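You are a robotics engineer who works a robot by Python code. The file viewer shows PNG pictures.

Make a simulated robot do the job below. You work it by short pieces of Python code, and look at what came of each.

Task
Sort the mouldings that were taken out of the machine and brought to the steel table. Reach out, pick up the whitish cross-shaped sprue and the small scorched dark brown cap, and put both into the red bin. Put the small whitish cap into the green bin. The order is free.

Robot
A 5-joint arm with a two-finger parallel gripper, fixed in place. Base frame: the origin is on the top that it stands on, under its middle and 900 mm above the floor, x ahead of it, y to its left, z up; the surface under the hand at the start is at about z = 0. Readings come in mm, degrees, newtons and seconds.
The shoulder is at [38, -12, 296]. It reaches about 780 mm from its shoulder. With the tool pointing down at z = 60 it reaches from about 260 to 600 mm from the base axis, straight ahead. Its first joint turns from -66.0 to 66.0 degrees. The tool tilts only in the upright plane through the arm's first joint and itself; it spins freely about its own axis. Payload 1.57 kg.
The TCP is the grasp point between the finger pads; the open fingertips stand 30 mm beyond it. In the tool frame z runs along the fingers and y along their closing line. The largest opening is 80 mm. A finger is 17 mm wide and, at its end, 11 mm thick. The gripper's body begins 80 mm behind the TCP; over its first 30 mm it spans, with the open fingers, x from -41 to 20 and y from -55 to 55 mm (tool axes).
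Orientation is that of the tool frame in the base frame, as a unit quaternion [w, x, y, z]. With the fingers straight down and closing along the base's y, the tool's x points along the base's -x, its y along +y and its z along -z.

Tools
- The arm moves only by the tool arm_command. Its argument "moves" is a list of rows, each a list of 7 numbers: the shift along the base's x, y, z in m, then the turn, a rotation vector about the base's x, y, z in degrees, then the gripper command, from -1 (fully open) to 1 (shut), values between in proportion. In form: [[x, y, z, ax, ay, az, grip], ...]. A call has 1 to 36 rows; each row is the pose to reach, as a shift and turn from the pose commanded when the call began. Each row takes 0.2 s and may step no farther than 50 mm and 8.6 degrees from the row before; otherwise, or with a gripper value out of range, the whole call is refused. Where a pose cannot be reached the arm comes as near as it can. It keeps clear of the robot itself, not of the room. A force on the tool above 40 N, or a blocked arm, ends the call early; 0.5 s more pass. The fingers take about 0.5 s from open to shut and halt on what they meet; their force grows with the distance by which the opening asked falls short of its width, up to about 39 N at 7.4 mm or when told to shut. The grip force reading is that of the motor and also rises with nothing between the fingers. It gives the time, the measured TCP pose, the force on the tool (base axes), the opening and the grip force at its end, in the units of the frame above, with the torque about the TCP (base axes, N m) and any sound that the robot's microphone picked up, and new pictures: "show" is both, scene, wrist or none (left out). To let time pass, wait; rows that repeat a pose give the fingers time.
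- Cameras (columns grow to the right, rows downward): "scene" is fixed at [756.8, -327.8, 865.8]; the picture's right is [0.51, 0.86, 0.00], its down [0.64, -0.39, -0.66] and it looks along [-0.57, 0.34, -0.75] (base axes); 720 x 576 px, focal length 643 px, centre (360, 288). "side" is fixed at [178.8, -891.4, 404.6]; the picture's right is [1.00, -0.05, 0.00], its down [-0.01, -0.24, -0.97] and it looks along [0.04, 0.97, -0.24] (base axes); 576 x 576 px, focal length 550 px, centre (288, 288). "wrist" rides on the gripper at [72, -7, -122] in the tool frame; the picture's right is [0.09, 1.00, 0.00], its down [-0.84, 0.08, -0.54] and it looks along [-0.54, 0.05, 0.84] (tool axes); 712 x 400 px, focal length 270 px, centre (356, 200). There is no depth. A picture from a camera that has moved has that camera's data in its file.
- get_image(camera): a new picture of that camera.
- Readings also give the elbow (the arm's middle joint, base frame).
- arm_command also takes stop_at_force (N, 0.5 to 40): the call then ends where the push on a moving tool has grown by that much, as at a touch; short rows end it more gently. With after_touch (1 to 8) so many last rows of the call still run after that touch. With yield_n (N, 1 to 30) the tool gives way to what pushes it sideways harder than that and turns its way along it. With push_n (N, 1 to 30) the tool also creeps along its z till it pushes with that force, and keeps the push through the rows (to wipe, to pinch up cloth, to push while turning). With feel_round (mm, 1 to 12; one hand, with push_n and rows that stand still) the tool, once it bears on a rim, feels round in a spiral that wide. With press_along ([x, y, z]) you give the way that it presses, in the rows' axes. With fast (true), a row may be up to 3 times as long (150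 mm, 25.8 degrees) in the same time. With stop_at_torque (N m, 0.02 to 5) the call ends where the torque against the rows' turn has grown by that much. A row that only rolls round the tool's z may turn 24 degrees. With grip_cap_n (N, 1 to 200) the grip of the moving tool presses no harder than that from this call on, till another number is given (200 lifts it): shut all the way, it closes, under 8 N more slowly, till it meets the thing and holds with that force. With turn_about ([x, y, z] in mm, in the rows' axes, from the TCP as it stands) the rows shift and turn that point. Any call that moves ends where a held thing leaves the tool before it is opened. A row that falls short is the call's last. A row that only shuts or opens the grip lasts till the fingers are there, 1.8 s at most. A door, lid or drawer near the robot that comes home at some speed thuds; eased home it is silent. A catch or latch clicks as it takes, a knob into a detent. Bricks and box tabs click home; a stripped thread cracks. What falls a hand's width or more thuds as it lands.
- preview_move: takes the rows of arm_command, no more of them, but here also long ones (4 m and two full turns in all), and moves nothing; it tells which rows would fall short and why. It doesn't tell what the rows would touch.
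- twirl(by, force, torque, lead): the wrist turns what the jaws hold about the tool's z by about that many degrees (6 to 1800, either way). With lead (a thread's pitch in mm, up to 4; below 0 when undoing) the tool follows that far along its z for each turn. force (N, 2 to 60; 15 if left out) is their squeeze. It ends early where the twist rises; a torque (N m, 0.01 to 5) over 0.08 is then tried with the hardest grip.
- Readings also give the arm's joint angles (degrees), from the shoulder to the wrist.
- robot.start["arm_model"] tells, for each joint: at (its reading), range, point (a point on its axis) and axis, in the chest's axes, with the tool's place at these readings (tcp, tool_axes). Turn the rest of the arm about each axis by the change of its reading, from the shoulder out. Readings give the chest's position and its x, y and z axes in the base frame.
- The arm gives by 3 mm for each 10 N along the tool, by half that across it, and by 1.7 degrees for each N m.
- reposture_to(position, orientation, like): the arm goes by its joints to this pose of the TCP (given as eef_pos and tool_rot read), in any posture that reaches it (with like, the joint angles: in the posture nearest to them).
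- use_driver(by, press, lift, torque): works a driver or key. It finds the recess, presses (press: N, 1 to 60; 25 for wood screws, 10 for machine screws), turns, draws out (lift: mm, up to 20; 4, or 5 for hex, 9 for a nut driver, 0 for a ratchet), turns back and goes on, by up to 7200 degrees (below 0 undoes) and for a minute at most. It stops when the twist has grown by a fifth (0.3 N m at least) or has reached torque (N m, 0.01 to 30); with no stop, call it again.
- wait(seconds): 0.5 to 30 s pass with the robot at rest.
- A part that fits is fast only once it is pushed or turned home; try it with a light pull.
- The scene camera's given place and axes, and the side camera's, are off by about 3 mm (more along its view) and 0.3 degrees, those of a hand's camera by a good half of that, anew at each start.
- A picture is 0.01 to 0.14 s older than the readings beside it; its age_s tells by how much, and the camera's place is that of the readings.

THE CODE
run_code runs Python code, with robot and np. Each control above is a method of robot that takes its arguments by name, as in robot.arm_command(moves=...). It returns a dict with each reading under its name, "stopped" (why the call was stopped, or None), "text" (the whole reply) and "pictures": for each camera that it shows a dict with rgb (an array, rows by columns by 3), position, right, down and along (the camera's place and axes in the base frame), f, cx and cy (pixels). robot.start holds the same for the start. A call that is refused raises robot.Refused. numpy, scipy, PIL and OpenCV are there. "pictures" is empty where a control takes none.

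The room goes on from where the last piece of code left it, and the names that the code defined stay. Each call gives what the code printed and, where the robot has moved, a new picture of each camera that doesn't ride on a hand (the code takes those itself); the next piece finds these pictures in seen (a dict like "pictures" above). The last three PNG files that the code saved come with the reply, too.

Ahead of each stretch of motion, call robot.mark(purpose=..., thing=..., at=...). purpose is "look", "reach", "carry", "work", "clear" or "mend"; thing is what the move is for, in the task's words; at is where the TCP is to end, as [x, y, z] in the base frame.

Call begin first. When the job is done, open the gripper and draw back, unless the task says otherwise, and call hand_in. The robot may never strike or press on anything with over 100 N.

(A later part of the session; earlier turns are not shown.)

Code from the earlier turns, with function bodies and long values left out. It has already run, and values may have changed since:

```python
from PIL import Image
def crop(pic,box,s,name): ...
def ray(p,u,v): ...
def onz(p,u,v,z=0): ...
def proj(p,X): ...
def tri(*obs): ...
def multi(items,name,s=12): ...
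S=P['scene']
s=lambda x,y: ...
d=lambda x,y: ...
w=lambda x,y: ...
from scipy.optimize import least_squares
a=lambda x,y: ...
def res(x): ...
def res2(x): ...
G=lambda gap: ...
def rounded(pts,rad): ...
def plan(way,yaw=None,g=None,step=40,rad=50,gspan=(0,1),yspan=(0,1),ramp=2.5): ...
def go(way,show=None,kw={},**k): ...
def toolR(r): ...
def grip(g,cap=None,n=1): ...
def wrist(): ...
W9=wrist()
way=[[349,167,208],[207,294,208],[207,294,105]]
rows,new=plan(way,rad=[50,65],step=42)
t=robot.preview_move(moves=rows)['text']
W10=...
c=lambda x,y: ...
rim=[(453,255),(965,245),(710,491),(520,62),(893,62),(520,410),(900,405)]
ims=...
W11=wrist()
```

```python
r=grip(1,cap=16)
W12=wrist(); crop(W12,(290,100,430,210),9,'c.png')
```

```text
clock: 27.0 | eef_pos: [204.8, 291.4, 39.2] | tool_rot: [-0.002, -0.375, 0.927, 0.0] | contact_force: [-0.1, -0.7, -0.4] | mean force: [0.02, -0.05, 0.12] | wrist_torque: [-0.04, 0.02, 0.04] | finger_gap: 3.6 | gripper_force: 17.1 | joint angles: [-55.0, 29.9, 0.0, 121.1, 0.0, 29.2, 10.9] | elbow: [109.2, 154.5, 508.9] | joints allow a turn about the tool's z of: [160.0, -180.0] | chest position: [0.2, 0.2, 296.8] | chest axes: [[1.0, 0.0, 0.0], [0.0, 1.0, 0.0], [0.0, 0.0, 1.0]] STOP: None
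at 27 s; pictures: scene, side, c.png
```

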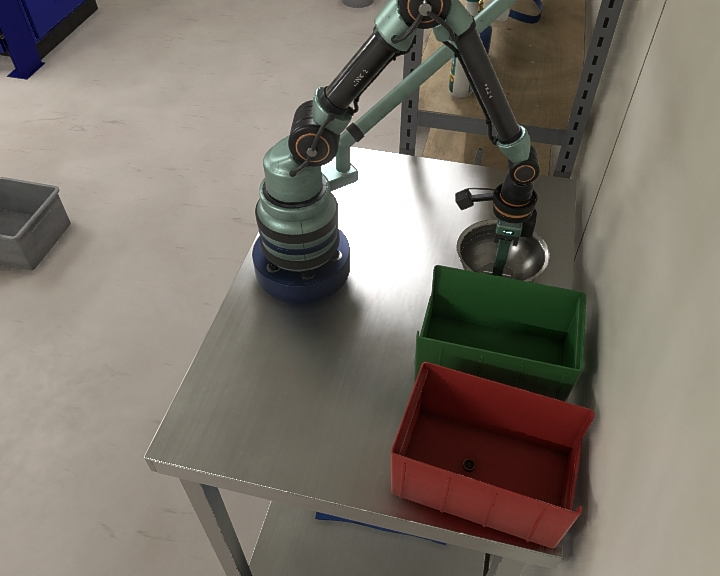

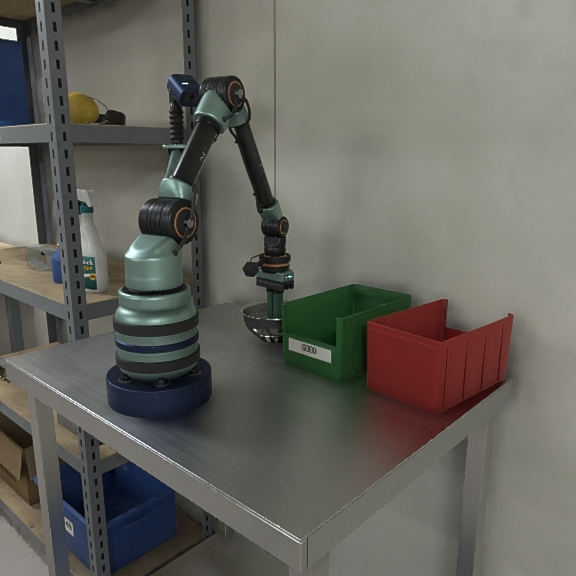

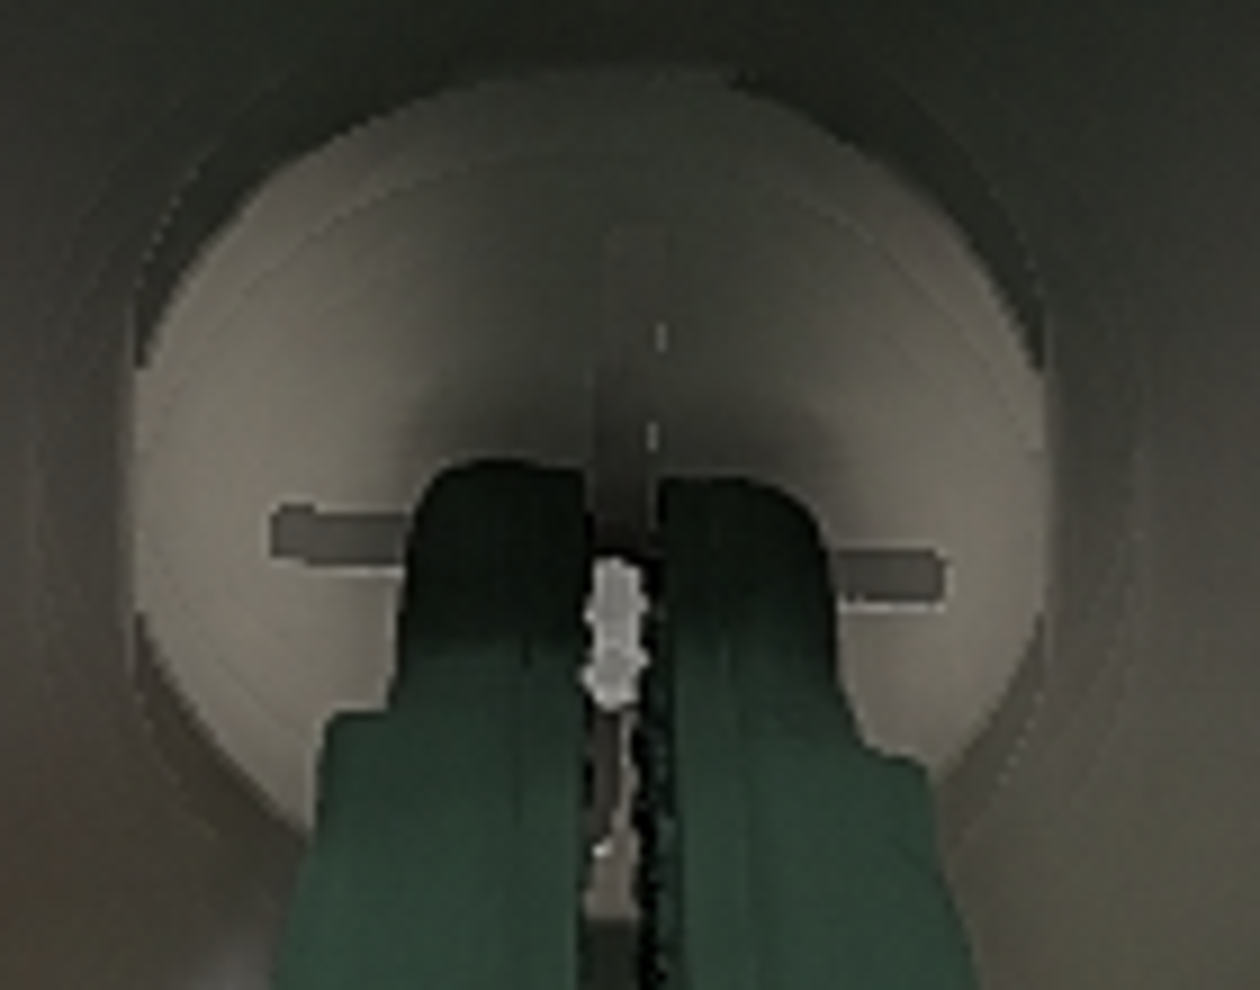

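```python
way=[[204.4,290.3,215],[520,52,215],[520,52,44]]
rows,new=plan(way,rad=[65,65],step=42,yaw=39,yspan=(.2,.75))
t=robot.preview_move(moves=rows)['text'];print(t)
if 'every row' in t:
    robot.mark(purpose='carry',thing='whitish cross-shaped sprue',at=[520,52,44])
    r=go(way,rad=[65,65],step=42,yaw=39,yspan=(.2,.75))
    W13=wrist(); crop(W13,(0,0,712,400),2,'a.png')
```

```text
every row is in reach
19 rows; clock: 31.2 | eef_pos: [522.7, 51.8, 43.6] | tool_rot: [0.001, -0.335, 0.942, 0.0] | contact_force: [0.5, -0.3, -1.1] | wrist_torque: [0.0, 0.0, 0.0] | finger_gap: 3.6 | gripper_force: 17.3 | joint angles: [-5.7, 56.4, 0.0, 70.0, 0.0, 53.4, -33.5] |  STOP: None
at 31 s; pictures: scene, side, a.png
```

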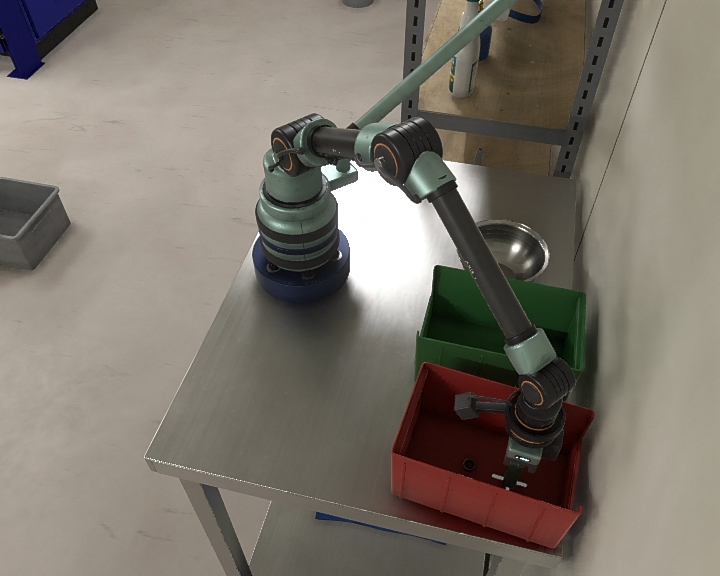

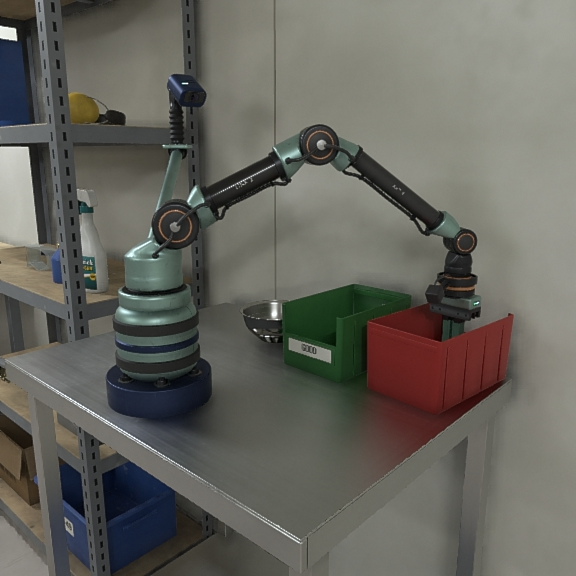

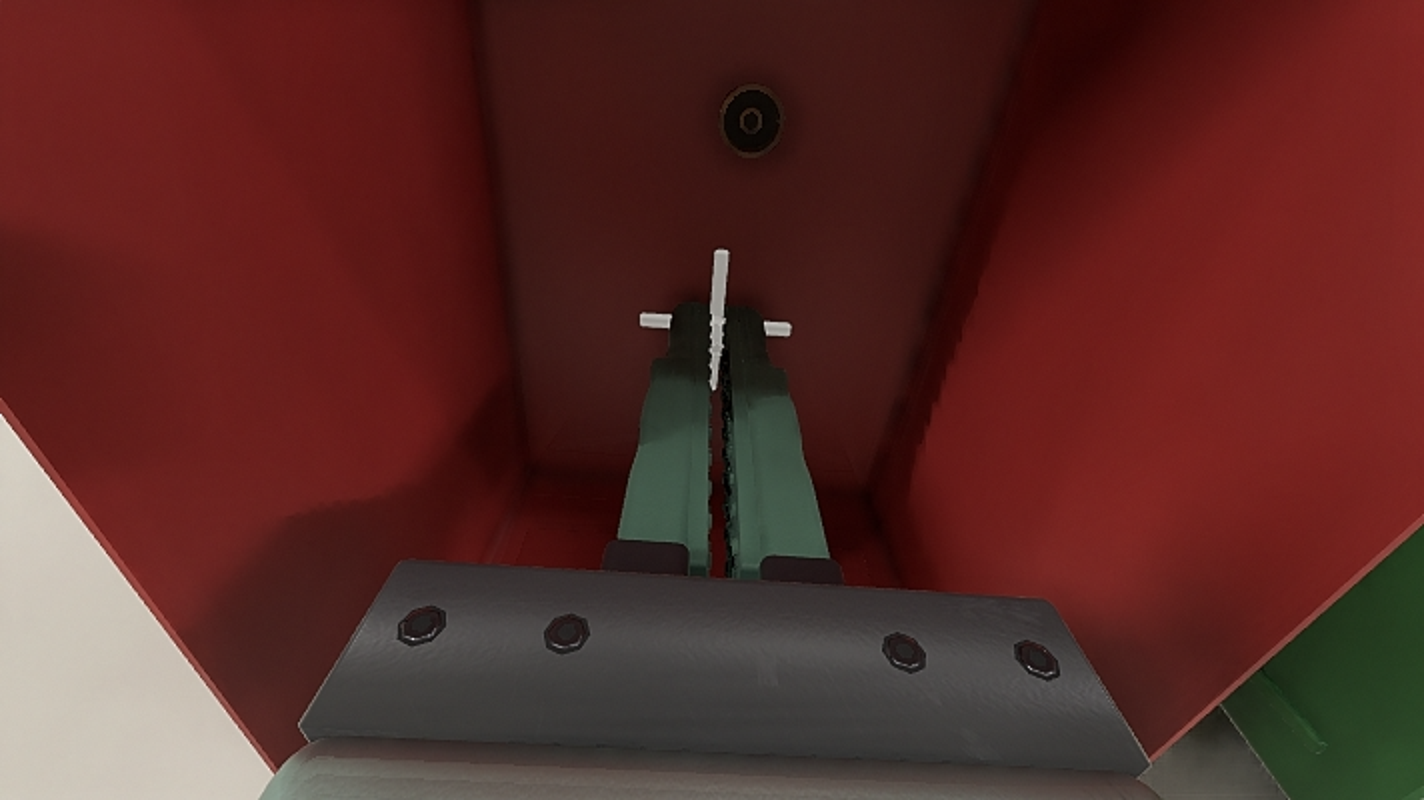

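```python
robot.mark(purpose='clear',thing='whitish cross-shaped sprue',at=[430,20,280])
r=grip(G(30))
r=go([[520,52,205],[430,20,280]],rad=[50],step=42,g=-1,gspan=(.5,1))
W14=wrist(); crop(W14,(0,0,712,400),2,'a.png')
S2=robot.get_image(camera='scene')['pictures']['scene']
crop(S2,(370,200,620,570),3,'b.png')
Image.fromarray(np.clip(np.abs(S2['rgb'].astype(int)-S['rgb'].astype(int))*3,0,255).astype(np.uint8)).save('c.png')
```

```text
clock: 31.8 | eef_pos: [522.6, 51.9, 43.6] | tool_rot: [0.001, -0.335, 0.942, 0.0] | contact_force: [-0.4, -0.1, -0.5] | mean force: [0.03, 0.17, 0.14] | wrist_torque: [-0.05, 0.03, 0.01] | finger_gap: 29.4 | gripper_force: 0.0 | joint angles: [-5.7, 56.4, 0.0, 70.0, 0.0, 53.4, -33.5] | elbow: [265.6, 26.4, 420.4] | joints allow a turn about the tool's z of: [200.0, -130.0] | chest position: [0.2, 0.2, 296.8] | chest axes: [[1.0, 0.0, 0.0], [0.0, 1.0, 0.0], [0.0, 0.0, 1.0]] STOP: None
10 rows; clock: 34.2 | eef_pos: [430.7, 19.8, 279.2] | tool_rot: [0.001, -0.335, 0.942, 0.0] | contact_force: [-0.2, -0.2, -0.8] | wrist_torque: [-0.01, 0.0, 0.02] | finger_gap: 77.6 | gripper_force: 0.1 | joint angles: [-2.7, 15.0, 0.0, 87.8, 0.0, 76.9, -36.4] |  STOP: None
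at 34 s; pictures: scene, side, a.png, b.png, c.png
```

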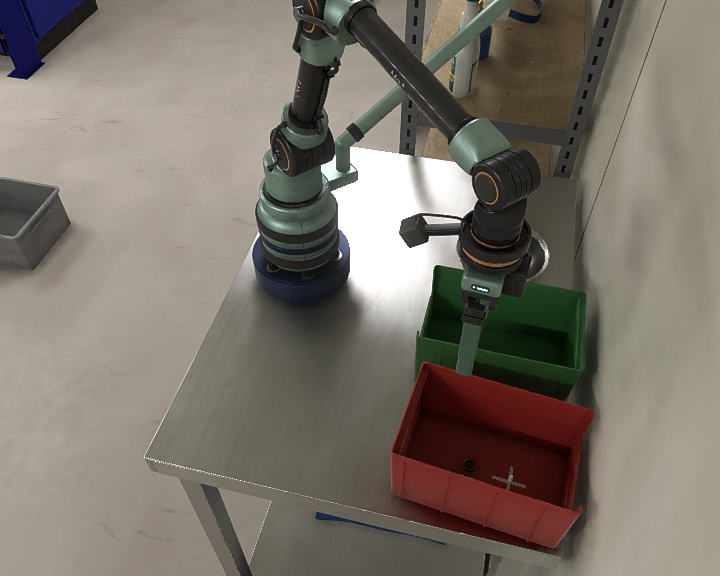

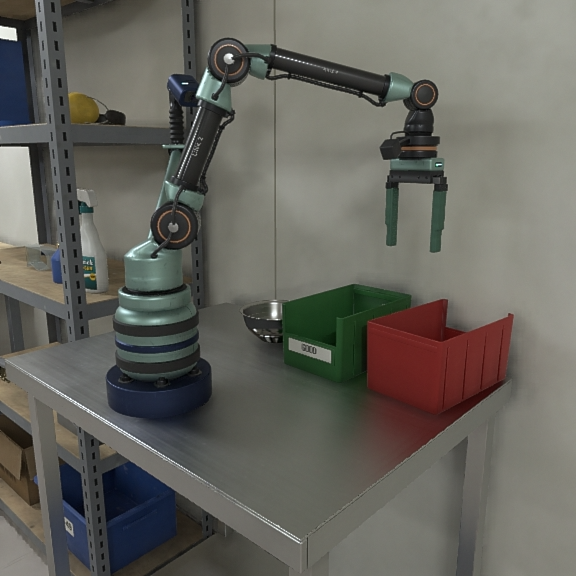

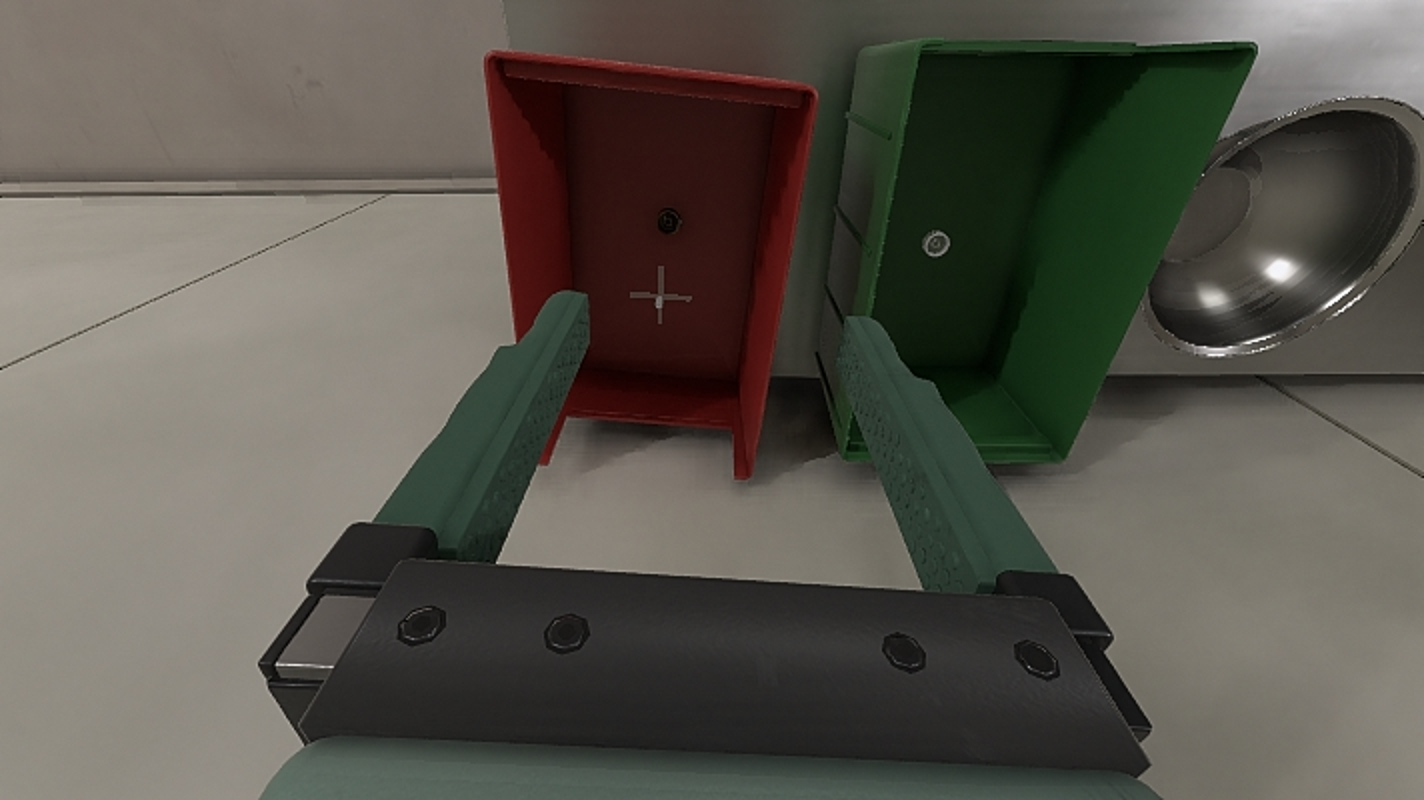

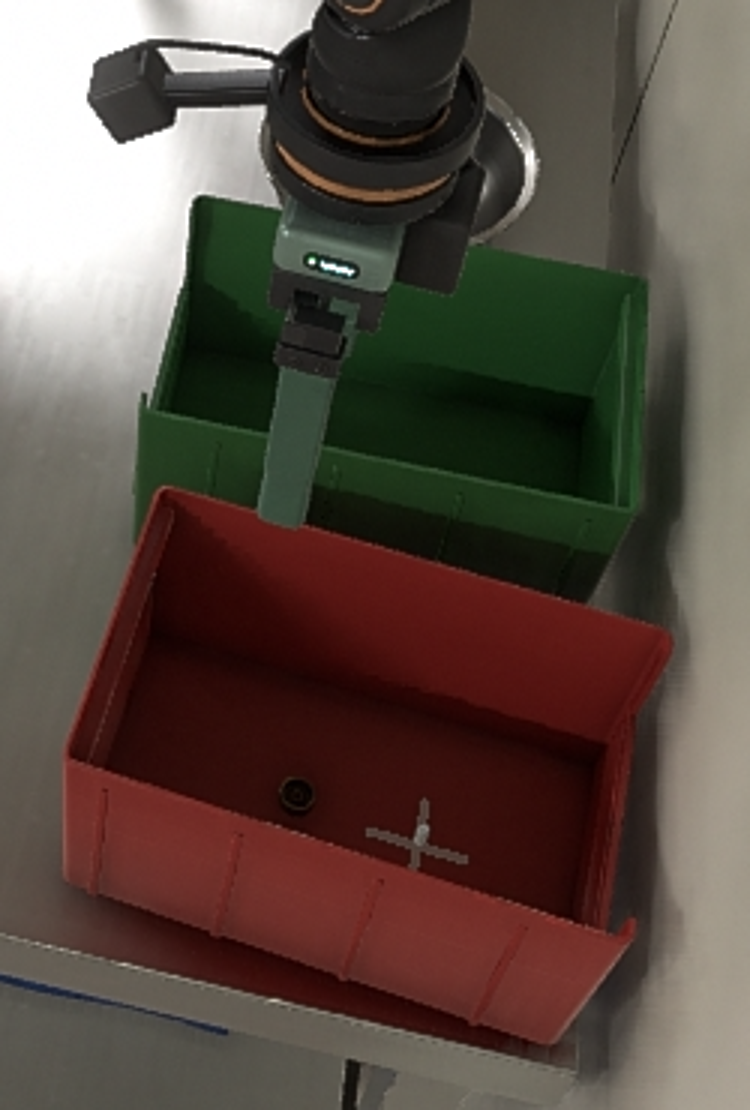

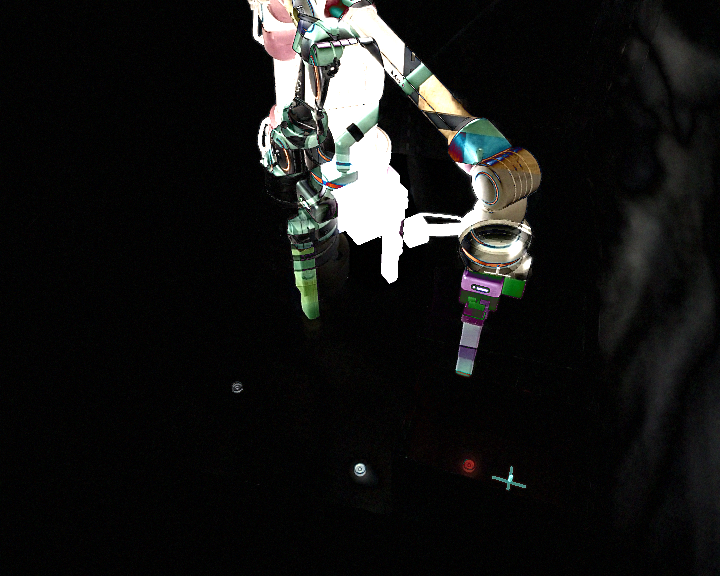

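Request:
hand_in()

```text
Handed in.
```

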